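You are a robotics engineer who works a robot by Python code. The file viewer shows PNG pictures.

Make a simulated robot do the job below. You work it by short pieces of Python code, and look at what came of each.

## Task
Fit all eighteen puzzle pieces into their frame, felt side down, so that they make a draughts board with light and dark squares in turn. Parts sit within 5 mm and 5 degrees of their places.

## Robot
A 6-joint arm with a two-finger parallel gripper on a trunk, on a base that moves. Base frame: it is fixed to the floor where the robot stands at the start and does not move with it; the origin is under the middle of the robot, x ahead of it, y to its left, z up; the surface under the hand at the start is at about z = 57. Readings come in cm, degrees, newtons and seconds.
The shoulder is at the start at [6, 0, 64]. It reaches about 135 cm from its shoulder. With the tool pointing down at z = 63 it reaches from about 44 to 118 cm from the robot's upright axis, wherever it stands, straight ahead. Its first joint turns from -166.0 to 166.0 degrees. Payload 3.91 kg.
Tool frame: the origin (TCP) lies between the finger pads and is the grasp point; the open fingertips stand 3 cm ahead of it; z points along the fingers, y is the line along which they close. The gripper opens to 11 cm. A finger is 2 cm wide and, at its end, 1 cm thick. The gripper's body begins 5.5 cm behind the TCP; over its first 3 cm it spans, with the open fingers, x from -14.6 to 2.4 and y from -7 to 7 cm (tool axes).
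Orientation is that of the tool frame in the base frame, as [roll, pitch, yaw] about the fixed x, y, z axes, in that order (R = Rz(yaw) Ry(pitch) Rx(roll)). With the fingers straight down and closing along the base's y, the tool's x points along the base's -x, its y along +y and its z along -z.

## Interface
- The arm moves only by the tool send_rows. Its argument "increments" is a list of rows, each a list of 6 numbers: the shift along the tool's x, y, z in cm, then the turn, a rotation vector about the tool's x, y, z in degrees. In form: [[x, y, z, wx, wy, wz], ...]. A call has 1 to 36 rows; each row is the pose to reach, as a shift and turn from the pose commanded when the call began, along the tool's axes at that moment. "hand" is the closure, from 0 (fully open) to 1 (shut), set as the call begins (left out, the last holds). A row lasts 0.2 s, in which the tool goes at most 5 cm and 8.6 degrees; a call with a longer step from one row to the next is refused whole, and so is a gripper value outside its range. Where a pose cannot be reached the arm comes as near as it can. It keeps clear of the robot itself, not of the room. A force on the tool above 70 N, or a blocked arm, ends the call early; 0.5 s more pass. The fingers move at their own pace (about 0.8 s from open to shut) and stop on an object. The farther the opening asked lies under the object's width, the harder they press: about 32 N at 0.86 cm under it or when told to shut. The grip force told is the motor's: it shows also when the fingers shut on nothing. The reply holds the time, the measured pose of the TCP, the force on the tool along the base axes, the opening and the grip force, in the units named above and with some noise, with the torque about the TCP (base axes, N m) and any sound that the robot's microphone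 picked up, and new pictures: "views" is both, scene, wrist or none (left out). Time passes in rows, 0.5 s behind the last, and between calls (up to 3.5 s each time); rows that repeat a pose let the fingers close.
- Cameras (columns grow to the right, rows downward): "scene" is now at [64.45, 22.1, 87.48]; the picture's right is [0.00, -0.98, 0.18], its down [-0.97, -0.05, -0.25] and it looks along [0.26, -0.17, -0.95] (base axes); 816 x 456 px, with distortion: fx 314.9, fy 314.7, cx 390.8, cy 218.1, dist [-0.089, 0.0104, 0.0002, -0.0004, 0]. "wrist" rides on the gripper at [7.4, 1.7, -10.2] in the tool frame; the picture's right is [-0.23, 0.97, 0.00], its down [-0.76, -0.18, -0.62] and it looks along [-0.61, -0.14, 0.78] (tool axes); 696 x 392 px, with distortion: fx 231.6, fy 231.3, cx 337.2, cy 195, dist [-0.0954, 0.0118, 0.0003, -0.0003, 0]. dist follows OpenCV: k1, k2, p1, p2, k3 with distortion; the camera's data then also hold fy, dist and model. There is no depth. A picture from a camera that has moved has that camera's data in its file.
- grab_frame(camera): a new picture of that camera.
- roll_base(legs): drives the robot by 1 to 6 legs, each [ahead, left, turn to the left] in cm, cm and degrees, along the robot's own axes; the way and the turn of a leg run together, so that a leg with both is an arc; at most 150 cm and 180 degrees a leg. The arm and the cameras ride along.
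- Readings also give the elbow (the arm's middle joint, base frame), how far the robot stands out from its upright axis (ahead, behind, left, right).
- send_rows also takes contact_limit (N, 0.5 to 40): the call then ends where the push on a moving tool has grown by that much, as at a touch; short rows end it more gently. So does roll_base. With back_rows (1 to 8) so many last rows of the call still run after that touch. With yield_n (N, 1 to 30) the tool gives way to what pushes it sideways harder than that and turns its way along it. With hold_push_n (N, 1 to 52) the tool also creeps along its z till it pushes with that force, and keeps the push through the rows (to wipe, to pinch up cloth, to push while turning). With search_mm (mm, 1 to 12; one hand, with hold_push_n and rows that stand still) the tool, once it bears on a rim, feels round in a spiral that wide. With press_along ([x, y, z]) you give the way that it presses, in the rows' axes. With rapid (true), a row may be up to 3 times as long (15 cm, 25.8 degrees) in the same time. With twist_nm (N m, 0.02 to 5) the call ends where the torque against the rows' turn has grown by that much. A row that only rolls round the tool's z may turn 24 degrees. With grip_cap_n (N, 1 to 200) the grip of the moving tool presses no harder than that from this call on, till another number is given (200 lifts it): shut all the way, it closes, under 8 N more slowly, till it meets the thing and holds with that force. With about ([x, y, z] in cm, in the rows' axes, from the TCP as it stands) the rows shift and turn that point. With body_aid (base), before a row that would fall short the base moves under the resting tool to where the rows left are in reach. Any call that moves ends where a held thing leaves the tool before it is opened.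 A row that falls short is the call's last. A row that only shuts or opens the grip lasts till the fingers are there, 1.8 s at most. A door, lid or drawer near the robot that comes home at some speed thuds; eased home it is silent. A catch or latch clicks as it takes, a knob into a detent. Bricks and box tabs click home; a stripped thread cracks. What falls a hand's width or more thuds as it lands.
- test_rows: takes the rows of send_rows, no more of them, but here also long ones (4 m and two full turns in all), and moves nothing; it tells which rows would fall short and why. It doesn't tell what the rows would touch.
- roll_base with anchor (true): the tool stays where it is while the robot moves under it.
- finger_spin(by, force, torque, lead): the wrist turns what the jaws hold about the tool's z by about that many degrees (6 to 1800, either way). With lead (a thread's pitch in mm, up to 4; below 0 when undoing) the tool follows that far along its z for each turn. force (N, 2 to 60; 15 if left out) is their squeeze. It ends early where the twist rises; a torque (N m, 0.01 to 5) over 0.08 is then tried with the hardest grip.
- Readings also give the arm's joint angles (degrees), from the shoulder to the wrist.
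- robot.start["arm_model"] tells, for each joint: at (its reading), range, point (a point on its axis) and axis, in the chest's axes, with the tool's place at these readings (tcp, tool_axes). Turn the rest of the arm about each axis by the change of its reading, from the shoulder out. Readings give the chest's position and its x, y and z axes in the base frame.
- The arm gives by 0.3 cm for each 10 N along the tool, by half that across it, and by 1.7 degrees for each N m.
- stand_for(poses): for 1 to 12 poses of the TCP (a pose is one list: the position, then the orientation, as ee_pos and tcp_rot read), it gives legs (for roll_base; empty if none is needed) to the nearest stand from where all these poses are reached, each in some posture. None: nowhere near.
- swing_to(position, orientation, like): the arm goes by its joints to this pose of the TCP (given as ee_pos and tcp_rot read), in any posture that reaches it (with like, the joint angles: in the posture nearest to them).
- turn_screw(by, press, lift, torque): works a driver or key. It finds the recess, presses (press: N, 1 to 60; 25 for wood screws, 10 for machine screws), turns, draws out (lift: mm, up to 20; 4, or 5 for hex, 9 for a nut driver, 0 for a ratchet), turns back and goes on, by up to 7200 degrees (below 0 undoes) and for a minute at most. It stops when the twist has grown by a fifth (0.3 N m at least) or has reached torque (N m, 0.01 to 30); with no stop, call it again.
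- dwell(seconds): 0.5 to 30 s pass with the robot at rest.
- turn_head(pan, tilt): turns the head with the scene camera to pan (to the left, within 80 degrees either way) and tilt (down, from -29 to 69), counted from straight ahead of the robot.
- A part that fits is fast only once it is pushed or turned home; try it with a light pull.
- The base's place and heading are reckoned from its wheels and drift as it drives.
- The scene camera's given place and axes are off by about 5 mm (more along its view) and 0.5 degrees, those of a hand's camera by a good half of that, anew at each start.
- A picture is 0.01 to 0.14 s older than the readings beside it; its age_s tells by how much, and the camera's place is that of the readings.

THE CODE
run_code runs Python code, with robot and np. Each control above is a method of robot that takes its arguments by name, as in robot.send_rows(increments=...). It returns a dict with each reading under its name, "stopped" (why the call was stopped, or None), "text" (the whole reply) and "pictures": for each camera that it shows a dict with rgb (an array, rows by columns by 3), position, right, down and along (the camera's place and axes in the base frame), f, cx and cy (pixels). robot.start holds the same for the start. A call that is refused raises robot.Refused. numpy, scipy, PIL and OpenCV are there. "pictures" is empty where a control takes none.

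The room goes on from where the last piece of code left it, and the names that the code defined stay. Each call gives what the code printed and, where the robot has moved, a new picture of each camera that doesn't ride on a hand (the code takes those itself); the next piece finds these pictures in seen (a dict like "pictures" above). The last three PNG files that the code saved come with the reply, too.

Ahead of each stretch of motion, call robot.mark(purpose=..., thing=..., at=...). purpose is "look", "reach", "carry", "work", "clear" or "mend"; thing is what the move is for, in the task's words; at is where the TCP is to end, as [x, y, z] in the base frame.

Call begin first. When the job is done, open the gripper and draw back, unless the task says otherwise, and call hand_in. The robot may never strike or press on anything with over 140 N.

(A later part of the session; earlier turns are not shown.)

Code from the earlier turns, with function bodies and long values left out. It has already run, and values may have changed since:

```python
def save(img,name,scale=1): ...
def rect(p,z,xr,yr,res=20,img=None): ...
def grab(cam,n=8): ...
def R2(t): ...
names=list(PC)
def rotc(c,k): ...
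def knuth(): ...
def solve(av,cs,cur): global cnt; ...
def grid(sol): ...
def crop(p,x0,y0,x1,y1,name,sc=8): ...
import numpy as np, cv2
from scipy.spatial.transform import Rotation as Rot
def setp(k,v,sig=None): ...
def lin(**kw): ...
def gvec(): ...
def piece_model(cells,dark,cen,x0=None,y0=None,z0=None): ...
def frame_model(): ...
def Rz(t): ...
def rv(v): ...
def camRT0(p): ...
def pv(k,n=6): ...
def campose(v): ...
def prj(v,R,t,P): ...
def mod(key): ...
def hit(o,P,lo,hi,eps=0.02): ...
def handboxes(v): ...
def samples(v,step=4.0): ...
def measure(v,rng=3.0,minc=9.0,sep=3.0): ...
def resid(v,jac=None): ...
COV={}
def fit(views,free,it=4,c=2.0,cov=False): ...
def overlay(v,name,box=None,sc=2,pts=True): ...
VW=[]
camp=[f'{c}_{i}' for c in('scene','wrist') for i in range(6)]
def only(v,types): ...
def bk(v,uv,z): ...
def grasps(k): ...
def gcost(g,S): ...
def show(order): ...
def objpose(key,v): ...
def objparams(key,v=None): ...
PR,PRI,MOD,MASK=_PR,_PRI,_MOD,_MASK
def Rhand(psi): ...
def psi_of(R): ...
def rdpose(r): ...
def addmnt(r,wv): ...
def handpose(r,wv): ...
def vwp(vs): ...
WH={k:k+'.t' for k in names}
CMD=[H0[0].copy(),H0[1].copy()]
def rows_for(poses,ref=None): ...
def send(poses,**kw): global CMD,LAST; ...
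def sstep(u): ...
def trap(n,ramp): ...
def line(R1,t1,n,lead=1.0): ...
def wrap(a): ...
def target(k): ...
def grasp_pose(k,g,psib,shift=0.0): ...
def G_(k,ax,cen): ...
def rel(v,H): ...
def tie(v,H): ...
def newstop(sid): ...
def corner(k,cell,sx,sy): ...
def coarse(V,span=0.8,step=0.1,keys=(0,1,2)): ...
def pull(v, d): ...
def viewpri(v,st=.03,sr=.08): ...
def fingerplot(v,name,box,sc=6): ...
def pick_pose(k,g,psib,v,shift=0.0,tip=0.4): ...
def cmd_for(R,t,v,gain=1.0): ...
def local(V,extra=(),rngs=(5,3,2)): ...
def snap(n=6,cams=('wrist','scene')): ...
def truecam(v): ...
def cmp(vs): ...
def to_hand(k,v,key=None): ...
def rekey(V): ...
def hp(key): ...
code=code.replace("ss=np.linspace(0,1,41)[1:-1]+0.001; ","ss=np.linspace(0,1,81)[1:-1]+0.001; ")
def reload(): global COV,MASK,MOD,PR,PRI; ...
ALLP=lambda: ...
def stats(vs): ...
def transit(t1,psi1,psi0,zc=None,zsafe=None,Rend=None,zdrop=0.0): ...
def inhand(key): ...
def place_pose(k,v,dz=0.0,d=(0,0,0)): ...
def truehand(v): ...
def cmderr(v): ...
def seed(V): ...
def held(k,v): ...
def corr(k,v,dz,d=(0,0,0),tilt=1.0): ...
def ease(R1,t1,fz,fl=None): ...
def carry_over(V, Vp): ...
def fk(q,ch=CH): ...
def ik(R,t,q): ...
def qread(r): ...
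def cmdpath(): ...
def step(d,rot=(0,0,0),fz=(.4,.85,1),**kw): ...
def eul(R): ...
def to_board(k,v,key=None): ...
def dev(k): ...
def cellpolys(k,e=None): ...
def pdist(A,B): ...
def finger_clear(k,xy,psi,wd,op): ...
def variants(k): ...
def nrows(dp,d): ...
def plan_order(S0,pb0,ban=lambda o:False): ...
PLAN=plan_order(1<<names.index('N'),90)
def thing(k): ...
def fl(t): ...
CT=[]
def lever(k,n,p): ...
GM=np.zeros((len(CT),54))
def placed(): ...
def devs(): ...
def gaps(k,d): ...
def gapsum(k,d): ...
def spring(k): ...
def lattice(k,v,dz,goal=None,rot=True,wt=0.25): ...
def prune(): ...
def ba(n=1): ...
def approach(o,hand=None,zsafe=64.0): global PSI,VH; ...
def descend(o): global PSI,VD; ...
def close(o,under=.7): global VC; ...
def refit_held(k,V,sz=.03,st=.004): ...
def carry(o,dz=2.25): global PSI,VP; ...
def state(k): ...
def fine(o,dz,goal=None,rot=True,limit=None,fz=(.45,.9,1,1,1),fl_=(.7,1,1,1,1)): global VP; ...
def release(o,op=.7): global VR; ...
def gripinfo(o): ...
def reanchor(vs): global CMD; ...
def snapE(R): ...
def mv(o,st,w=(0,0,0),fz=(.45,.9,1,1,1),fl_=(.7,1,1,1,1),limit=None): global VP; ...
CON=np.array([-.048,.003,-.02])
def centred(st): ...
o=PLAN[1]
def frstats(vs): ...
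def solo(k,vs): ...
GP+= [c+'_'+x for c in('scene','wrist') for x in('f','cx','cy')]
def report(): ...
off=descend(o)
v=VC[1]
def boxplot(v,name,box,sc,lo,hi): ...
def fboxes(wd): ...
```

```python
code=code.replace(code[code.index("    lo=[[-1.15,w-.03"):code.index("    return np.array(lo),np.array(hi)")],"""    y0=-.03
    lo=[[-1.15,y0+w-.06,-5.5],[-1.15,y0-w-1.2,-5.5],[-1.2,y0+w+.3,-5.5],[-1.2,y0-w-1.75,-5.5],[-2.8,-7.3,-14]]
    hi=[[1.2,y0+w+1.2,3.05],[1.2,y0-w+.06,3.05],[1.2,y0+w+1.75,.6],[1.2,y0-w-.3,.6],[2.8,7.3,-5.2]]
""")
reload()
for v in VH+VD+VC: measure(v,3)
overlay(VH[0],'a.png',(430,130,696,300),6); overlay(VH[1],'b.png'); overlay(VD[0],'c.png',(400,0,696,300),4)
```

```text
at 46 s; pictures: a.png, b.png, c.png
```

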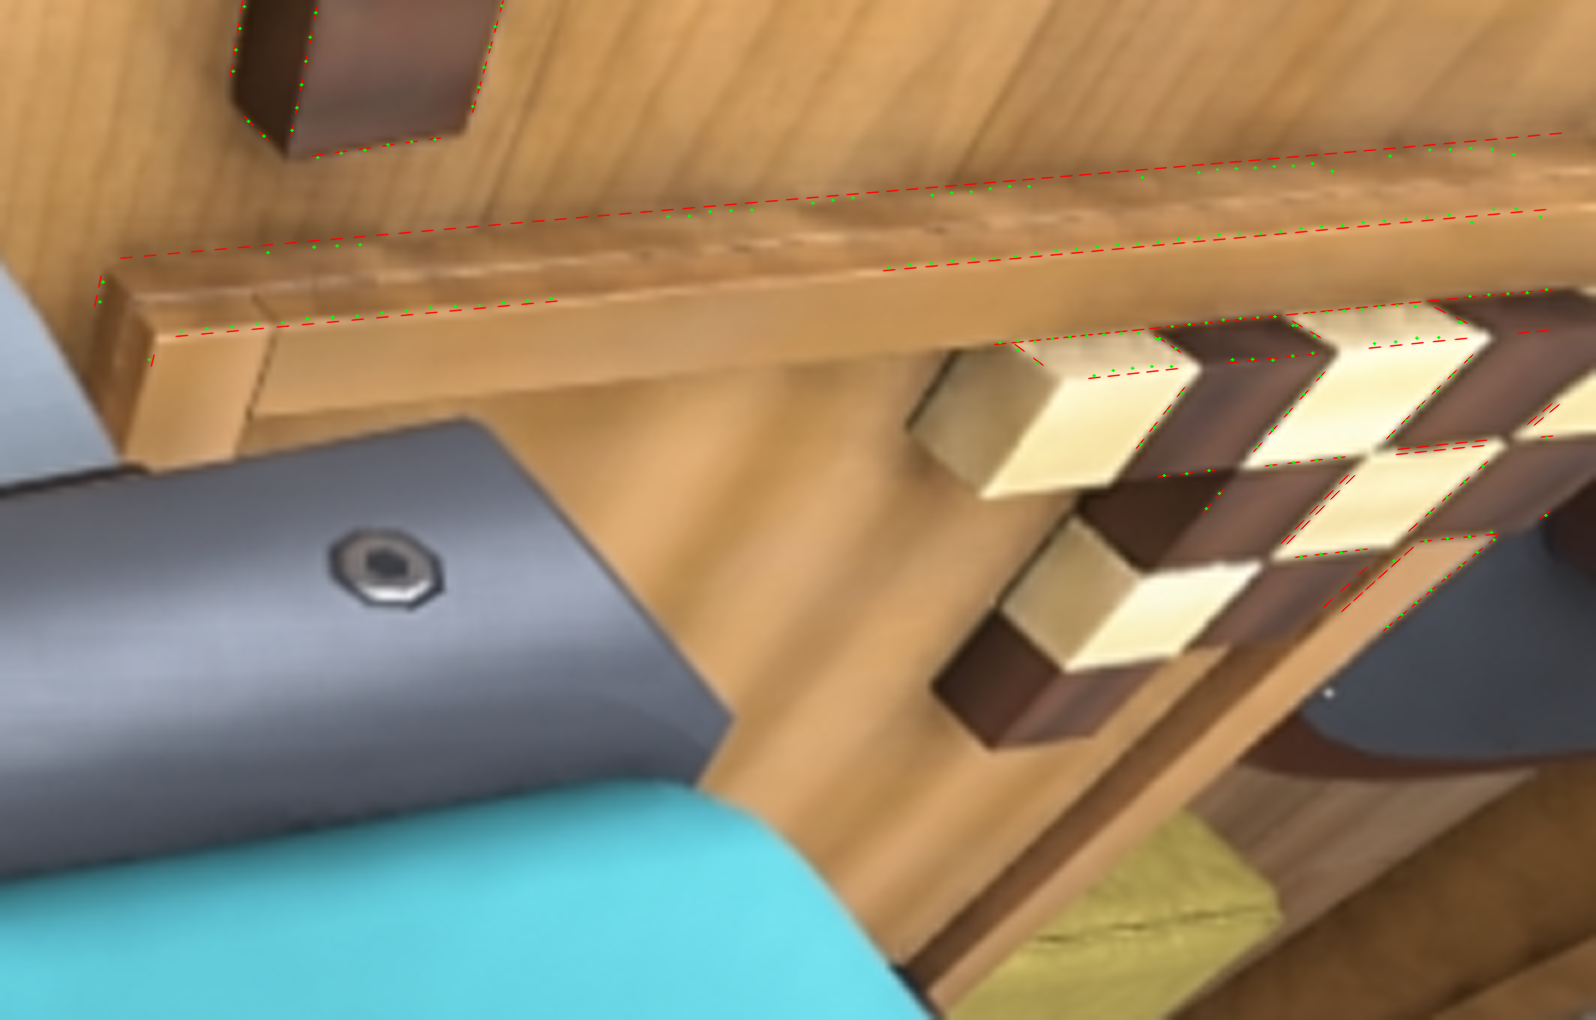

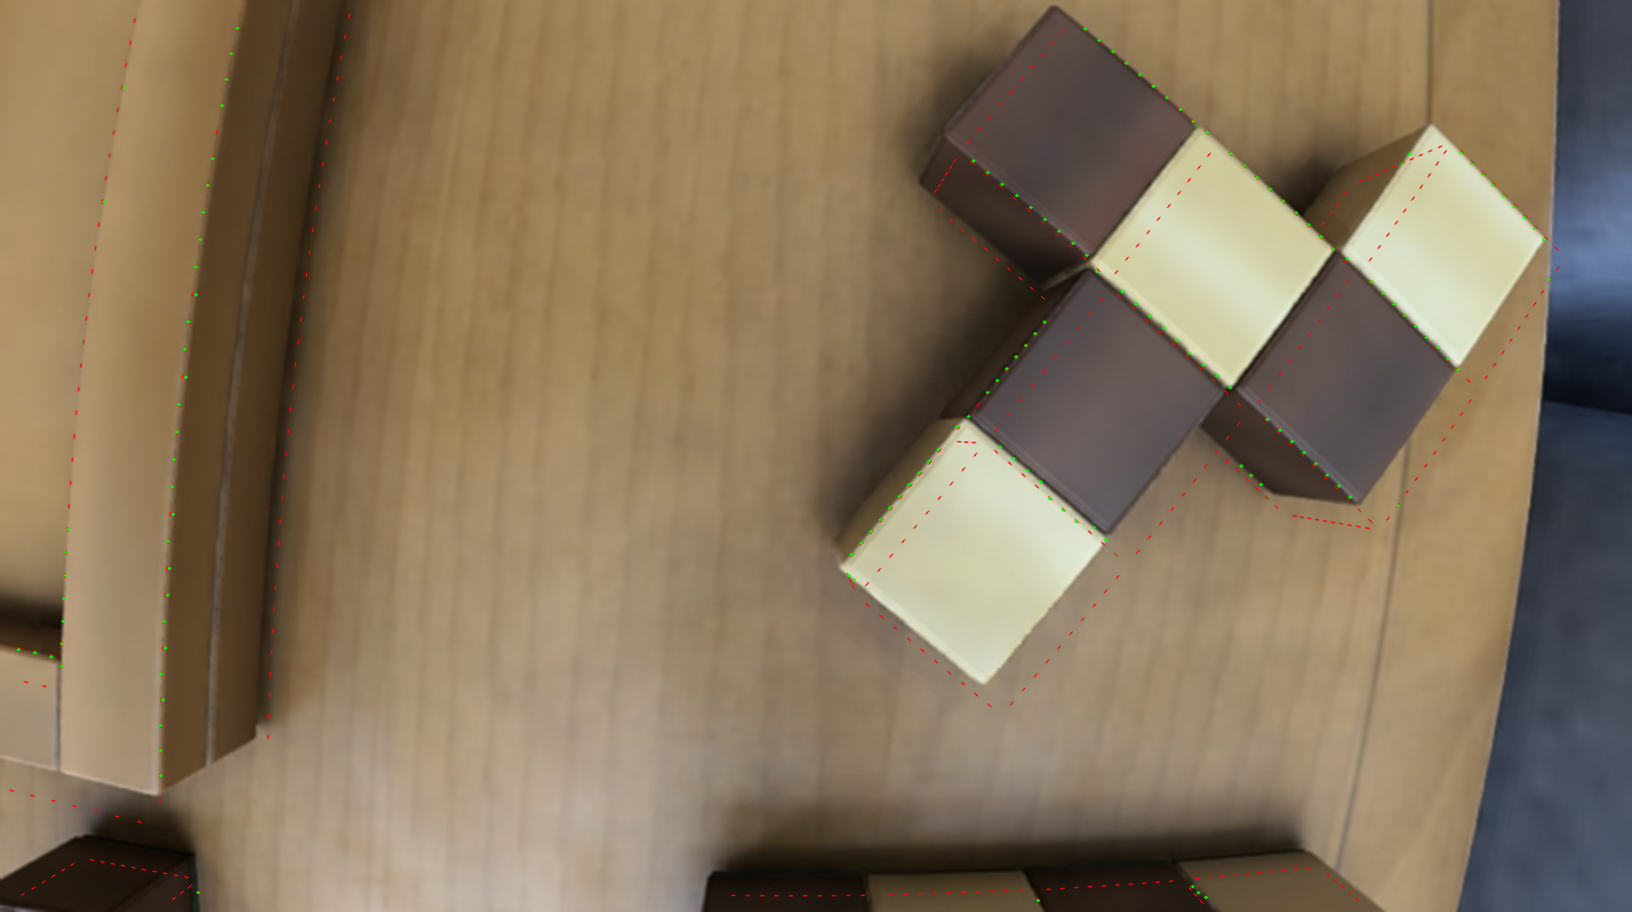

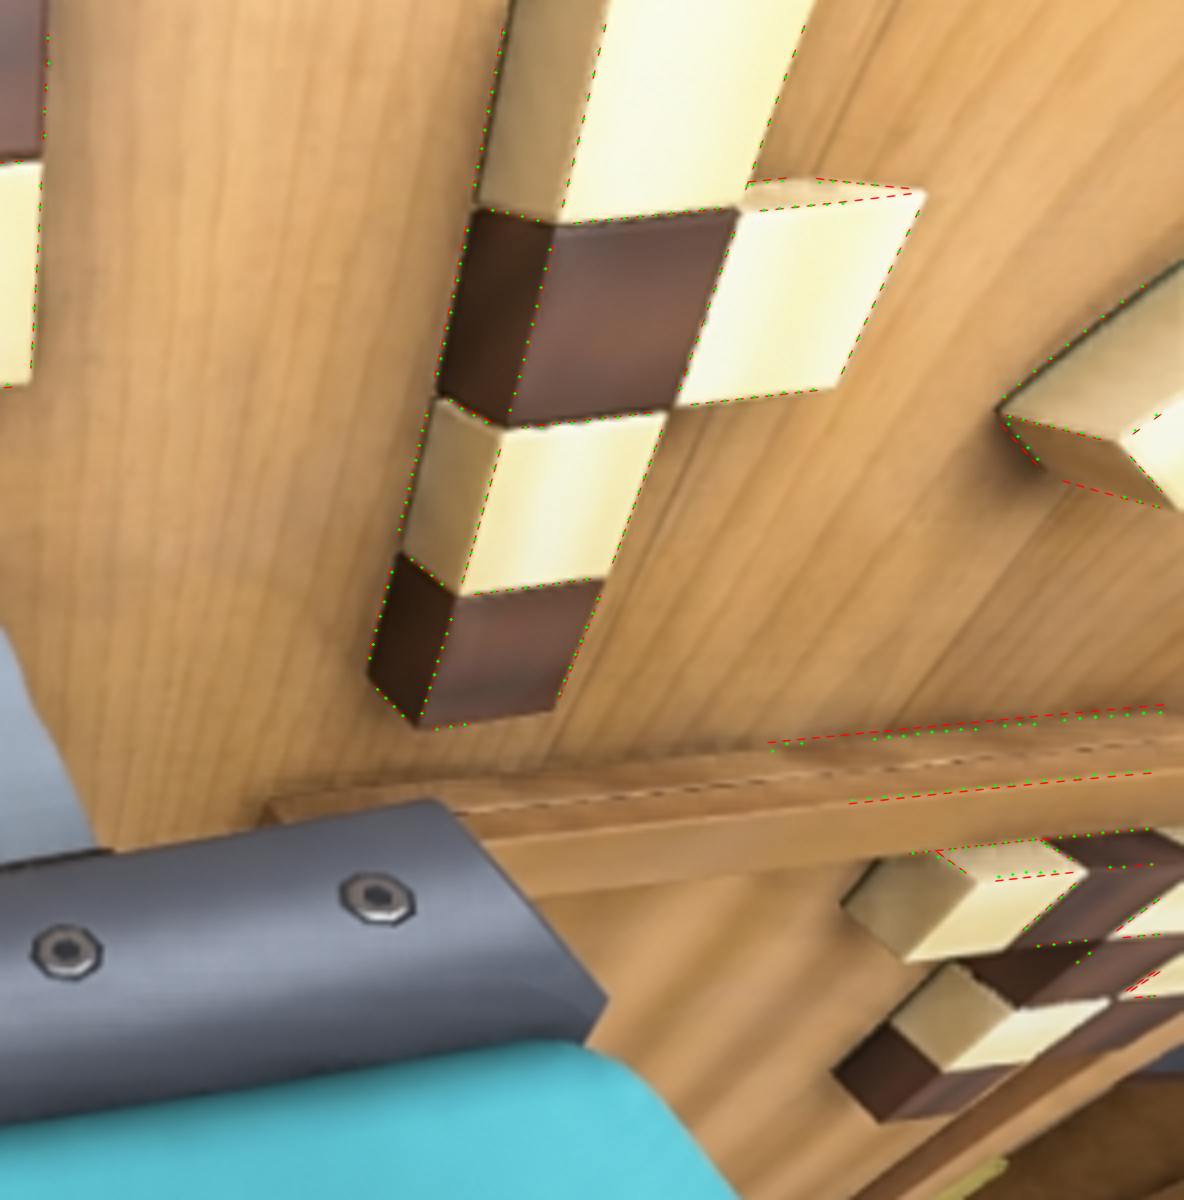

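```python
code=code.replace("    t=t+R.T@m[:3]; R=rv(m[3:]).T@R\n","    t=t+R.T@m[:3]; R=rv(m[3:]).T@R\n    if v['cam']=='scene' and 'rep' in v: t=t+np.array([PR['scene_wx'],PR['scene_wy'],0])\n")
code=code.replace("list(range(6))+['f','cx','cy','b']]","list(range(6))+['f','cx','cy','b','wx','wy']]")
code=code.replace(",[-2.8,-7.3,-14]]","]").replace(",[2.8,7.3,-5.2]]","]")
code=code.replace("    ok&=~near\n","    ok&=~near&(s['T'][:,0]!=8)\n")
reload()
setp('scene_wx',0,.3); setp('scene_wy',0,.3); GP+=['scene_wx','scene_wy']; PR['scene_wx']=.114; PR['scene_wy']=-.112
for v in VW:
    m=v['ms']['T'][:,0]!=8; v['ms']={k:x[m] for k,x in v['ms'].items()}
# head camera views: keep the rich, well matched ones
keep={'v0','v2','s2s','s3s','s15s','s24s','s25s','s26s'}
VW[:]=[v for v in VW if v['cam']=='wrist' or v['id'] in keep]
late=[v for v in VW if v['id'] in('s24s','s25s','s26s')]; rest=[v for v in VW if not any(v is x for x in late)]
def allp(vs): return [k+str(i) for k in dict.fromkeys(o for v in vs for o in v['objs']) for i in range(6)]+camp+GP+vwp(vs)
PRI['scene_wx']=(.114,.03); PRI['scene_wy']=(-.112,.03)
fit(rest,allp(rest),it=5)
for v in late:
    for i in range(6): PR[f"{v['id']}_{i}"]=0
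    for rng in(8,5,3,2): measure(v,rng); fit([v],[f"{v['id']}_{i}" for i in range(6)],c=3)
    print(v['id'],pv(v['id']+'_').round(3),len(v['ms']['m']),np.std(resid(v)).round(2))
PRI['scene_wx']=(0,.3); PRI['scene_wy']=(0,.3)
ba(3); report(); print({k:dev(k) for k in placed()})
print([(v['id'],pv(v['id']+'_')[:3].round(2).tolist(),np.degrees(pv(v['id']+'_')[3:]).round(2).tolist()) for v in VW if v['cam']=='scene'])
overlay(VH[1],'b.png'); print(hp(WH['G'])); gripinfo(o)
```

```text
s24s [-0.002 -0.101  0.031 -0.     0.    -0.   ] 299 0.59
s25s [-0.023 -0.076  0.021 -0.003 -0.    -0.   ] 134 0.7
s26s [-0.019 -0.073 -0.007 -0.005  0.     0.   ] 126 0.73
[0.38, 0.36, 0.3, 0.31, 0.33, 0.29, 0.42, 0.59, 0.41, 0.65, 0.39, 0.65]
fr0=70.1329(0.0379) fr1=-0.1055(0.0376) fr2=0.0683(0.0014) fw=13.0368(0.0183) fw2=13.0490(0.0184) fb=1.7025(0.0043) fh=2.0311(0.0060) ft=1.1864(0.0045) cu=-11.7014(0.0178) cv=11.6873(0.0185) a=2.5965(0.0036) g=0.0480(0.0010) h=1.7537(0.0039) rho=0.0596(0.0033) rhof=0.0174(0.0094) felt=-0.0070(0.0047) zt=56.7815(0.0274) scene_b=0.0013(0.0059) wrist_b=0.0411(0.0042) scene_f=0.0001(0.0004) scene_cx=-0.6460(0.0895) scene_cy=-0.5258(0.0917) wrist_f=-0.0007(0.0004) wrist_cx=-0.4122(0.0676) wrist_cy=-0.4928(0.0869) scene_wx=0.1221(0.0455) scene_wy=-0.1348(0.0455)
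scene [ 0.113 -0.129  0.898] [-0.552 -0.272  0.02 ]
wrist [-0.17   0.096  0.02 ] [0.201 0.    0.11 ]
{'A': array([-0.16, -0.77,  0.03]), 'N': array([ 0.17, -0.65,  0.24])}
[('v0', [0.28, -0.11, 0.04], [-0.08, -0.03, -0.03]), ('v2', [0.22, -0.15, 0.03], [-0.19, -0.02, -0.05]), ('s2s', [-0.01, 0.02, 0.02], [-0.0, -0.05, 0.02]), ('s3s', [0.01, 0.04, -0.0], [-0.06, -0.06, 0.06]), ('s15s', [0.01, 0.01, -0.03], [-0.02, 0.06, -0.02]), ('s24s', [0.0, -0.03, 0.01], [0.01, 0.01, -0.0]), ('s25s', [0.0, -0.02, -0.0], [-0.08, 0.06, -0.03]), ('s26s', [0.0, -0.02, -0.0], [-0.1, 0.08, -0.04])]
[  2.142  -3.168  -3.458 -90.135  -0.048  -0.153]
 grip centre in tool [-0.072 -0.047  3.466]
at 46 s; pictures: b.png
```

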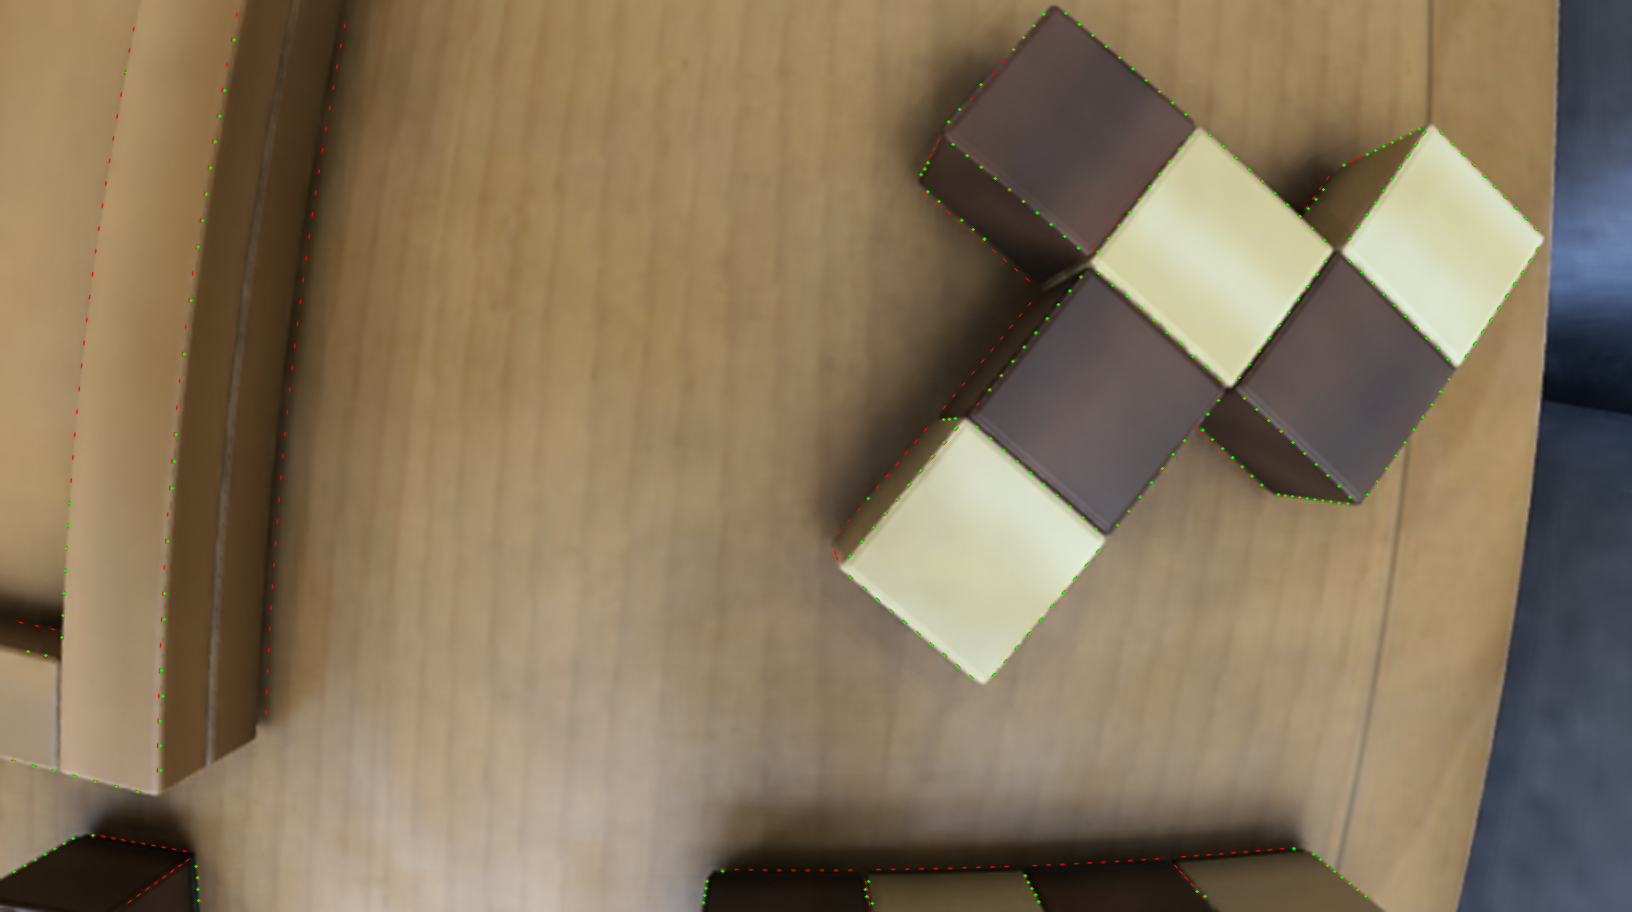

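```python
FY=-0.04; BIAS=CON.copy()
_viewpri=viewpri
def viewpri(v,st=None,sr=None): _viewpri(v,.04,.08)
def gap0():
    return np.array([(PR['fw' if c[2][0] else 'fw2']-5*PR['a']+PR['g'])*10 if c[1]=='w' else 20*PR['g'] for c in CT])
def gaps(k,d):
    u=devs(); b=names.index(k); u[3*b:3*b+3]=d; pl=set(placed())|{'w','#',k}
    rows=[r for r,c in enumerate(CT) if k in c[:2] and c[0] in pl and c[1] in pl]
    return rows,gap0()[rows]+GM[rows]@u
def fine(o,dz,goal=None,rot=True,limit=None,fz=(.45,.9,1,1,1),fl_=(.8,1,1,1,1)):
    global VP
    k=o['k']; R,t=lattice(k,VP[0],dz,goal,rot); Vp=VP; st=t-CMD[1]; t=t+cmderr(VP[0])[:3]-CON
    send(ease(R,t,list(fz),list(fl_)),**({} if limit is None else dict(contact_limit=limit)))
    V=snap(); carry_over(V,VP); VP=V; local(V); h=state(k)
    (R0,t0),(R1,t1)=truehand(Vp[0]),truehand(VP[0]); print(' wanted',st.round(2),'went',(t1-t0).round(3),np.degrees(Rot.from_matrix(R0.T@R1).as_rotvec()).round(2))
    return h
carry(o,1.45)
overlay(VP[0],'a.png'); overlay(VP[1],'b.png')
```

```text
t 49.6 pos [73.42, 9.02, 62.9] err [ 0.   -0.12 -0.  ] [ 0.05 -0.18  0.12] F [0.1, -0.9, 0.1] w 2.42 21.6 q6 -86.8
["joints allow a turn about the tool's z of: [260.0, -80.0]"]
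s27 [-0.03  -0.01  -0.001] [ 0.041 -0.001  0.102] [(475, 0.41), (97, 0.75)] [array([-0.03, -0.02, -0.03])]
 in hand [  2.143  -3.17   -3.466 -90.189  -0.106  -0.105]
 held [ 0.15 -1.14  0.4  14.72  0.15 -0.21] cmderr [-0.03  -0.128 -0.004  0.095 -0.178  0.222] 
 gaps {'w+y': 1.87, 'w+x': 0.82}
at 50 s; pictures: scene, a.png, b.png
```

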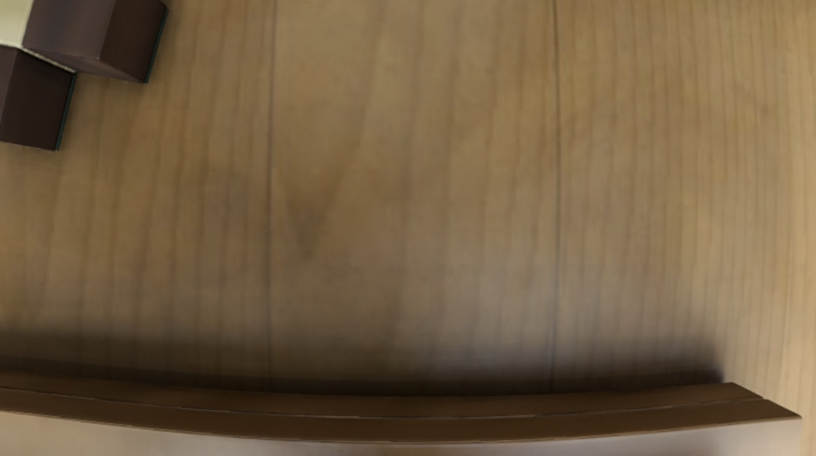

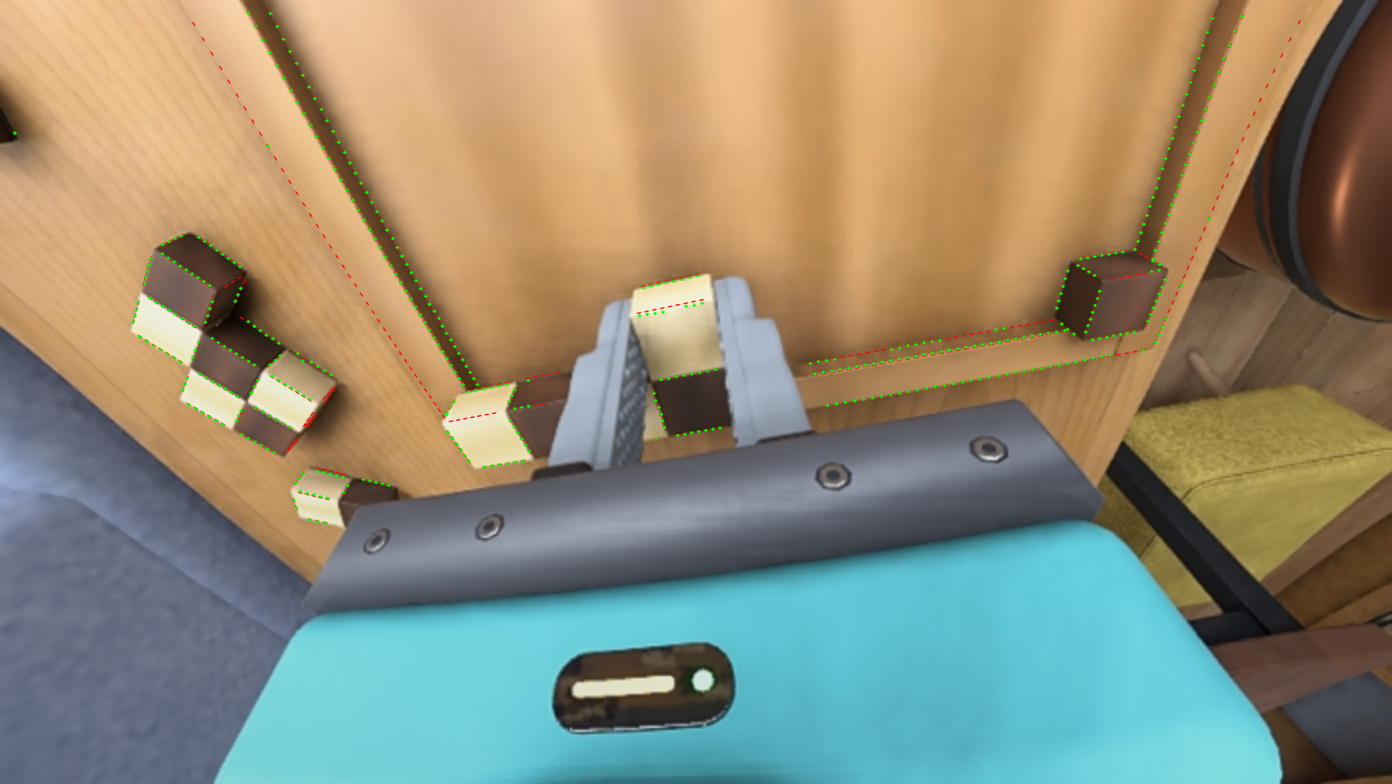

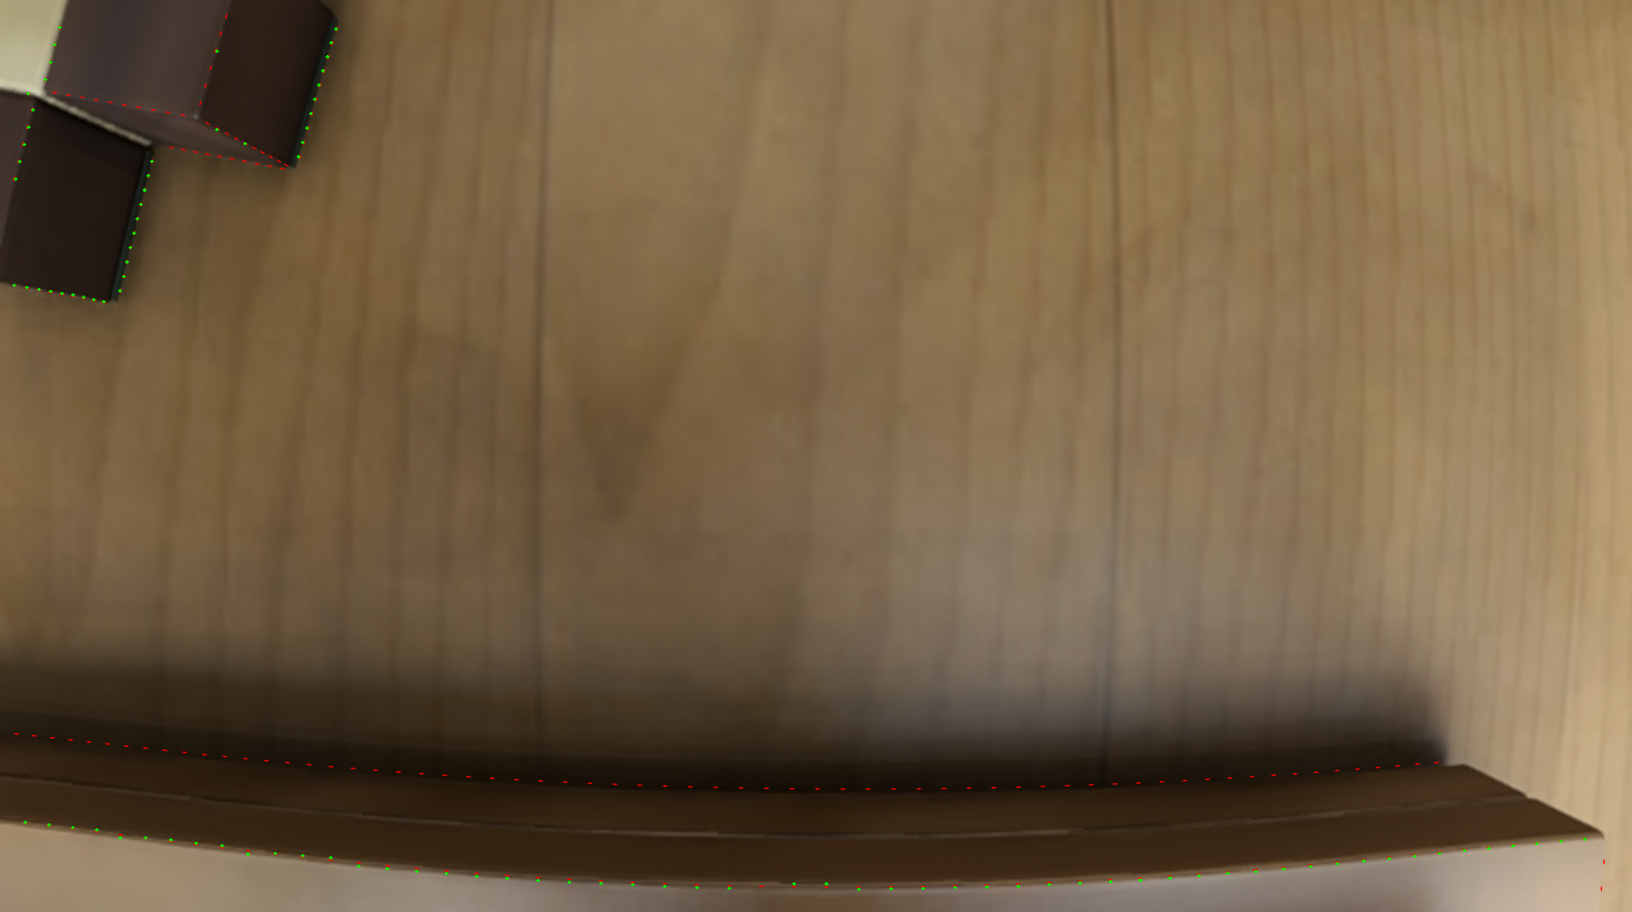

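```python
def spring(k,wme=.35):
    u=devs(); pl=placed(); me=[3*names.index(k)+i for i in range(3)]
    fr_=[3*names.index(j)+i for j in names if j!=k and j not in pl for i in range(3)]; ix=me+fr_; u[ix]=0
    done=set(pl)|{'w','#'}; w_=np.array([0 if c[0] in done and c[1] in done else wme if {c[0],c[1]}<=done|{k} else .6 if c[1] in 'w#' else 1 for c in CT]); g0=gap0(); A=GM[:,ix]
    for _ in range(40):
        e=w_*np.exp(-(g0+GM@u)/.4); H=A.T@(A*e[:,None])/.16+1e-6*np.eye(len(ix)); d=np.linalg.solve(H,A.T@e/.4); u[ix]+=d*min(1,.3/np.abs(d).max())
    return u[me],np.linalg.inv(np.linalg.inv(H)[:3,:3])
h=fine(o,0.55,limit=3,fz=(.05,.3,.7,.95,1,1,1),fl_=(.7,1,1,1,1,1,1))
```

```text
goal [ 0.2   0.45 -0.01] step [ 0.   0.2 -0.9] [-0.5  0.   0.5] -> expect [ 0.17  0.58 -0.1   5.44  0.14  0.29]
t 51.2 pos [73.32, 9.34, 61.93] err [-0.12  0.13 -0.09] [-0.06  0.02  0.22] F [-0.3, -0.7, -0.9] w 2.42 21.2 q6 -86.1
['mean force: [0.1, -0.03, -0.45]', "joints allow a turn about the tool's z of: [250.0, -80.0]"]
s28 [ 0.011 -0.116  0.074] [ 0.052 -0.139 -0.011] [(482, 0.42), (31, 0.29)] [array([-0.01, -0.04, -0.  ])]
 held [-0.44  0.68 -0.11  5.43  0.05  0.35] cmderr [-0.107  0.016 -0.014 -0.006 -0.122  0.209] 
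 gaps {'w+y': 0.38, 'w+x': 1.43}
 wanted [ 0.   0.2 -0.9] went [-0.059  0.213 -0.894] [-0.56  0.1   0.51]
at 51 s; pictures: scene
```

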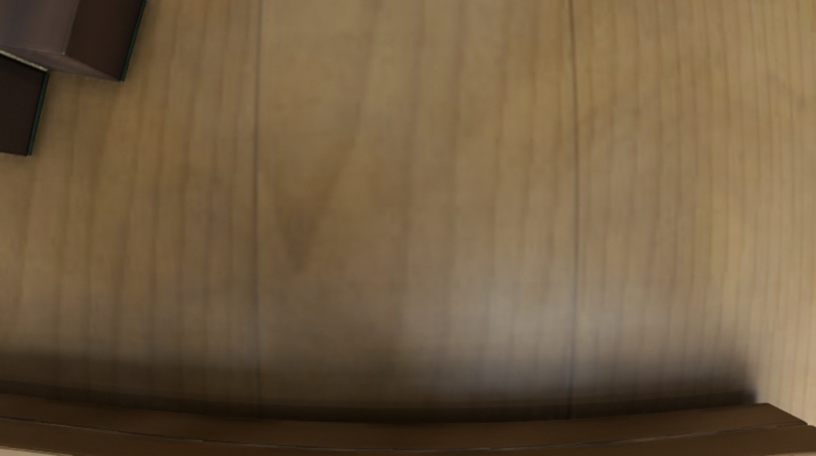

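```python
h=mv(o,(.05,-.02,-.45),fz=(.3,.8,1,1,1),fl_=(1,1,1,1,1),limit=3)
```

```text
t 52.4 pos [73.39, 9.09, 61.54] err [-0.1  -0.1  -0.03] [-0.06  0.02  0.22] F [0.3, 0.0, 0.1] w 2.42 21.4 q6 -86.1
['mean force: [0.25, -0.16, -0.79]', "joints allow a turn about the tool's z of: [250.0, -80.0]"]
s29 [-0.029  0.082  0.055] [ 0.026 -0.141 -0.003] [(475, 0.41), (22, 0.19)] [array([-0.01, -0.03,  0.01])]
 held [-0.18  0.14 -0.1   1.32  0.02  0.35] cmderr [-0.127 -0.015  0.027 -0.033 -0.124  0.216] 
 gaps {'w+y': 0.93, 'w+x': 1.17}
 told [ 0.05 -0.02 -0.45] (0, 0, 0) went [ 0.03  -0.051 -0.409] [ 0.    0.03 -0.01] [-7.8, 21.1, 0.0, 113.6, 0.0, 45.6, -86.1]
at 52 s; pictures: scene
```

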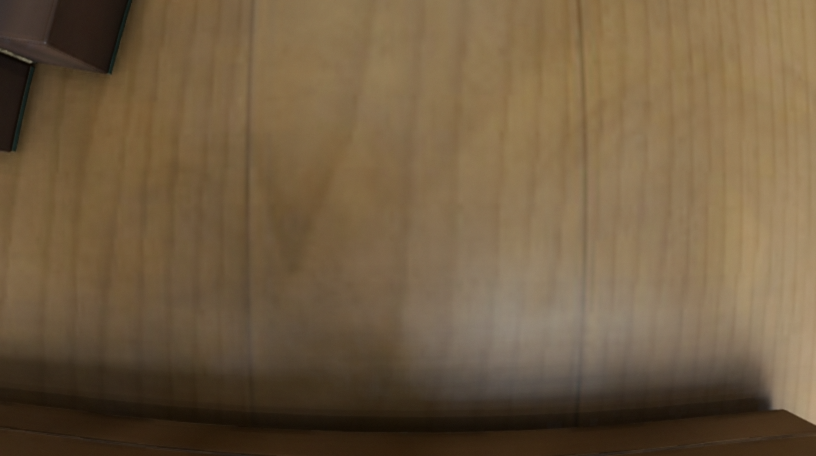

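```python
release(o)
def devall(): print(' '.join(f'{k}{dev(k).tolist()}' for k in placed()))
ba(); devall()
o=PLAN[2]; print(o['k'],o['cat']); o['tip']=1.0
approach(o); overlay(VH[0],'a.png')
```

```text
t 53.0 pos [73.57, 9.24, 61.54] err [ 0.08  0.05 -0.03] [-0.07  0.12  0.22] F [0.7, -0.7, -1.1] w 3.22 0.0 q6 -86.1
['mean force: [-0.01, -0.01, -0.17]', "joints allow a turn about the tool's z of: [250.0, -80.0]"]
s30 [-0.141 -0.039  0.02 ] [ 0.022 -0.161  0.001] [(471, 0.41), (24, 0.17)] [array([-0.01, -0.03,  0.01])]
 placed [-0.33 -0.64 -0.5 ] {'w+y': 1.4, 'w+x': 1.2}
A[-0.15, -0.75, 0.02] G[-0.31, -0.58, -0.51] N[0.18, -0.63, 0.24]
K 1
t 57.3 pos [81.78, -34.63, 63.8] err [-0.02 -0.15 -0.05] [-0.06 -0.07  0.02] F [-0.4, 0.4, -0.1] w 3.22 0.0 q6 -47.4
["joints allow a turn about the tool's z of: [220.0, -120.0]"]
s31 [-0.076  0.039  0.035] [-0.008 -0.015 -0.028] [(561, 0.39), (529, 0.57)] [array([-0.03,  0.05, -0.01])]
s31 [-0.08   0.047  0.023] [ 0.    -0.026 -0.037] [(561, 0.4), (530, 0.56)] [array([-0.03,  0.05, -0.  ])]
cmderr [-0.101 -0.106 -0.022 -0.058 -0.094 -0.017]
at 57 s; pictures: scene, a.png
```

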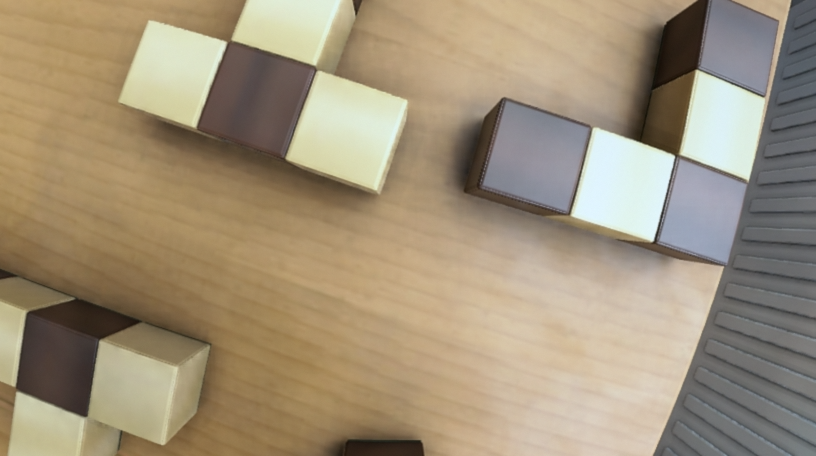

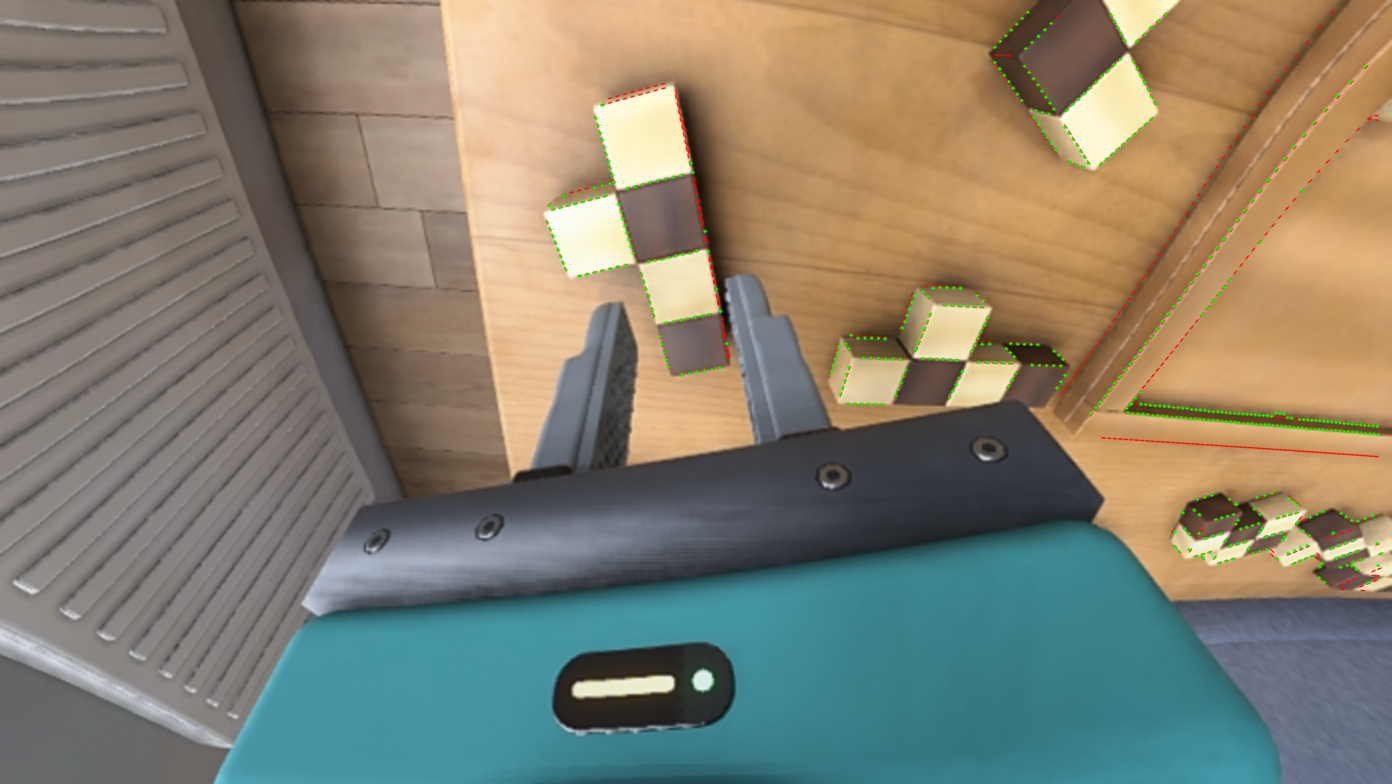

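```python
o['tip']=1.05; o['shift']=0.0
off=descend(o)
if abs(off[0])<.2 and abs(off[1])<.3 and abs(off[2])<.15:
    close(o,.85); gripinfo(o)
overlay(VW[-2],'a.png',(150,0,500,250),4)
```

```text
step [ 0.   0.1 -3. ] [-0.  0.  0.]
t 59.0 pos [81.86, -34.55, 60.96] err [ 0.06 -0.17  0.11] [ 0.03 -0.03  0.02] F [0.6, 0.3, -0.7] w 3.93 0.0 q6 -47.3
["joints allow a turn about the tool's z of: [220.0, -120.0]"]
s32 [-0.13   0.18  -0.073] [-0.024  0.034 -0.011] [(504, 0.43), (278, 0.72)] [array([-0.02,  0.02,  0.  ])]
 off (tool axes) [ 0.03 -0.09  0.06] [ 0.09 -0.04  0.19]
t 60.0 pos [81.89, -34.4, 60.91] err [ 0.09 -0.02  0.06] [ 0.14  0.23 -0.08] F [0.2, 0.6, 0.2] w 2.41 28.6 q6 -47.4
['mean force: [-0.03, -0.07, 0.14]', "joints allow a turn about the tool's z of: [220.0, -120.0]"]
s33 [-0.195  0.013 -0.03 ] [-0.046 -0.157  0.093] [(505, 0.45), (290, 0.73)] [array([-0.02,  0.04,  0.02])]
 before [-1.543 -0.655 -4.106 -0.192 -0.197 -0.073] 
 in hand [-1.58  -0.541 -4.104  0.275 -0.192 -0.089]
 grip centre in tool [ 0.025 -0.014  4.104]
at 60 s; pictures: scene, a.png
```

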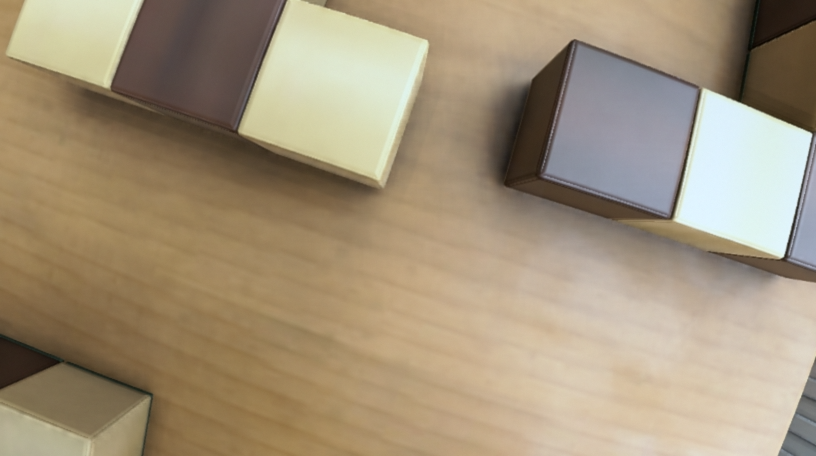

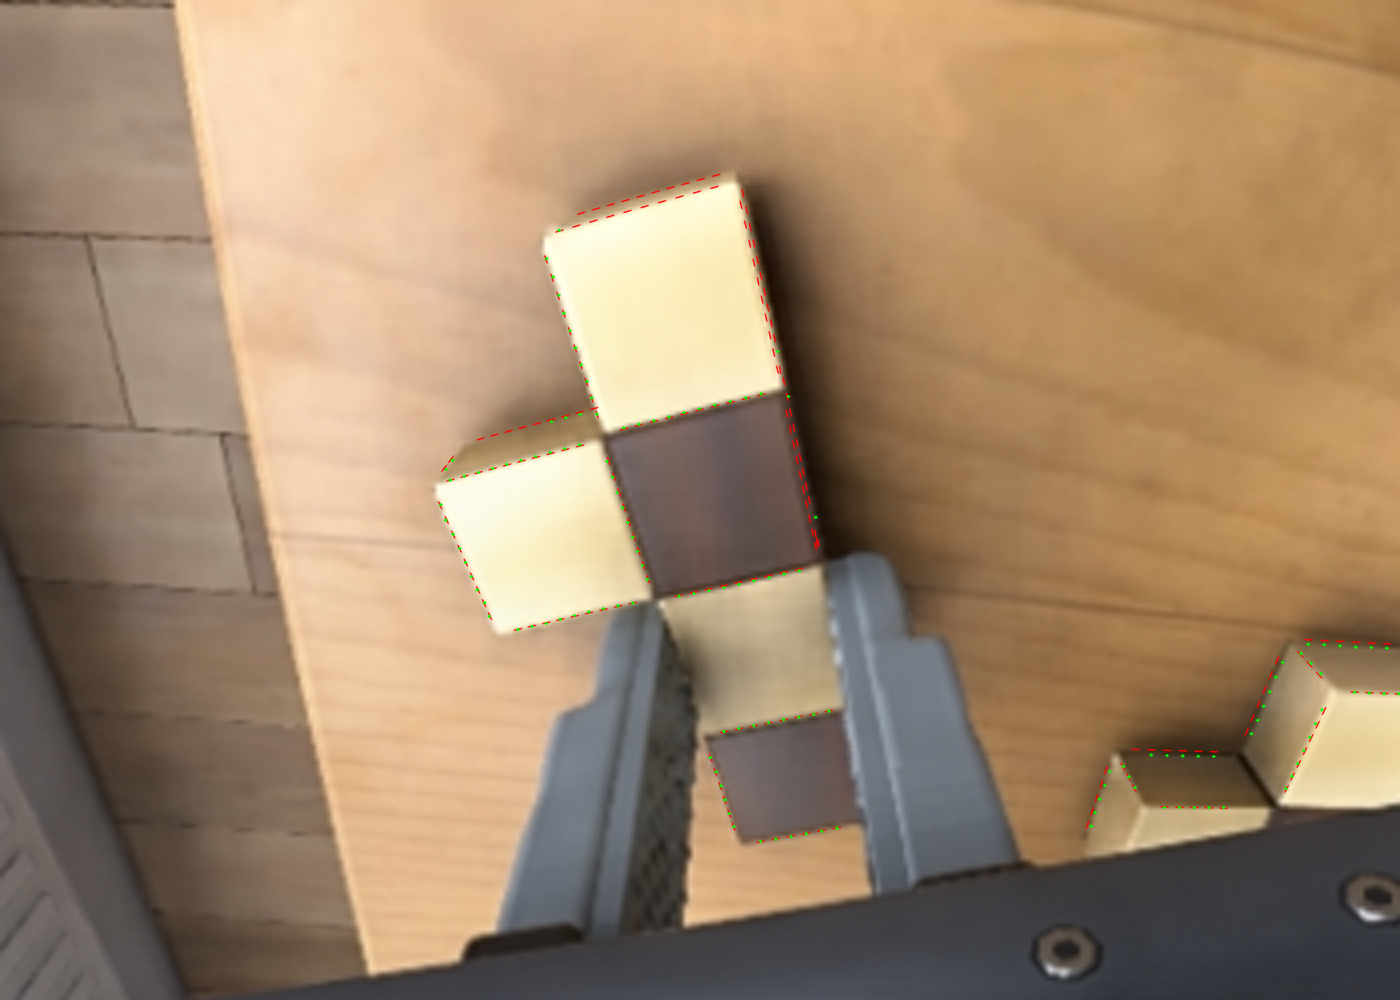

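```python
CON=np.array([-.075,-.005,-.01]); BIAS=CON.copy()
carry(o,2.25); gripinfo(o)
ba(); devall(); state('K')
overlay(VP[0],'a.png',(100,0,600,280),3)
```

```text
t 64.5 pos [58.6, -2.14, 64.39] err [-0.02  0.02  0.06] [0.13 0.13 0.02] F [-0.8, 0.1, 0.1] w 2.41 28.6 q6 -96.2
["joints allow a turn about the tool's z of: [260.0, -70.0]"]
s34 [-0.021 -0.029 -0.024] [-0.045 -0.041 -0.04 ] [(544, 0.36), (186, 0.44)] [array([0.01, 0.  , 0.01])]
 in hand [-1.602 -0.532 -4.095  0.316 -0.149 -0.198]
 held [ 0.18 -0.18  0.17 23.05  0.25  0.01] cmderr [-0.041 -0.005  0.038  0.086  0.088 -0.02 ] 
 gaps {'A-y': 1.52, 'w-x': 1.06, 'A+x': 0.51}
 grip centre in tool [ 0.047 -0.004  4.091]
A[-0.08, -0.74, 0.03] G[-0.29, -0.58, -0.51] N[0.19, -0.65, 0.27]
 held [ 0.2  -0.19  0.17 23.14  0.25  0.02] cmderr [-0.044 -0.008  0.046  0.092  0.103 -0.022] 
 gaps {'A-y': 1.53, 'w-x': 1.1, 'A+x': 0.59}
at 65 s; pictures: scene, a.png
```

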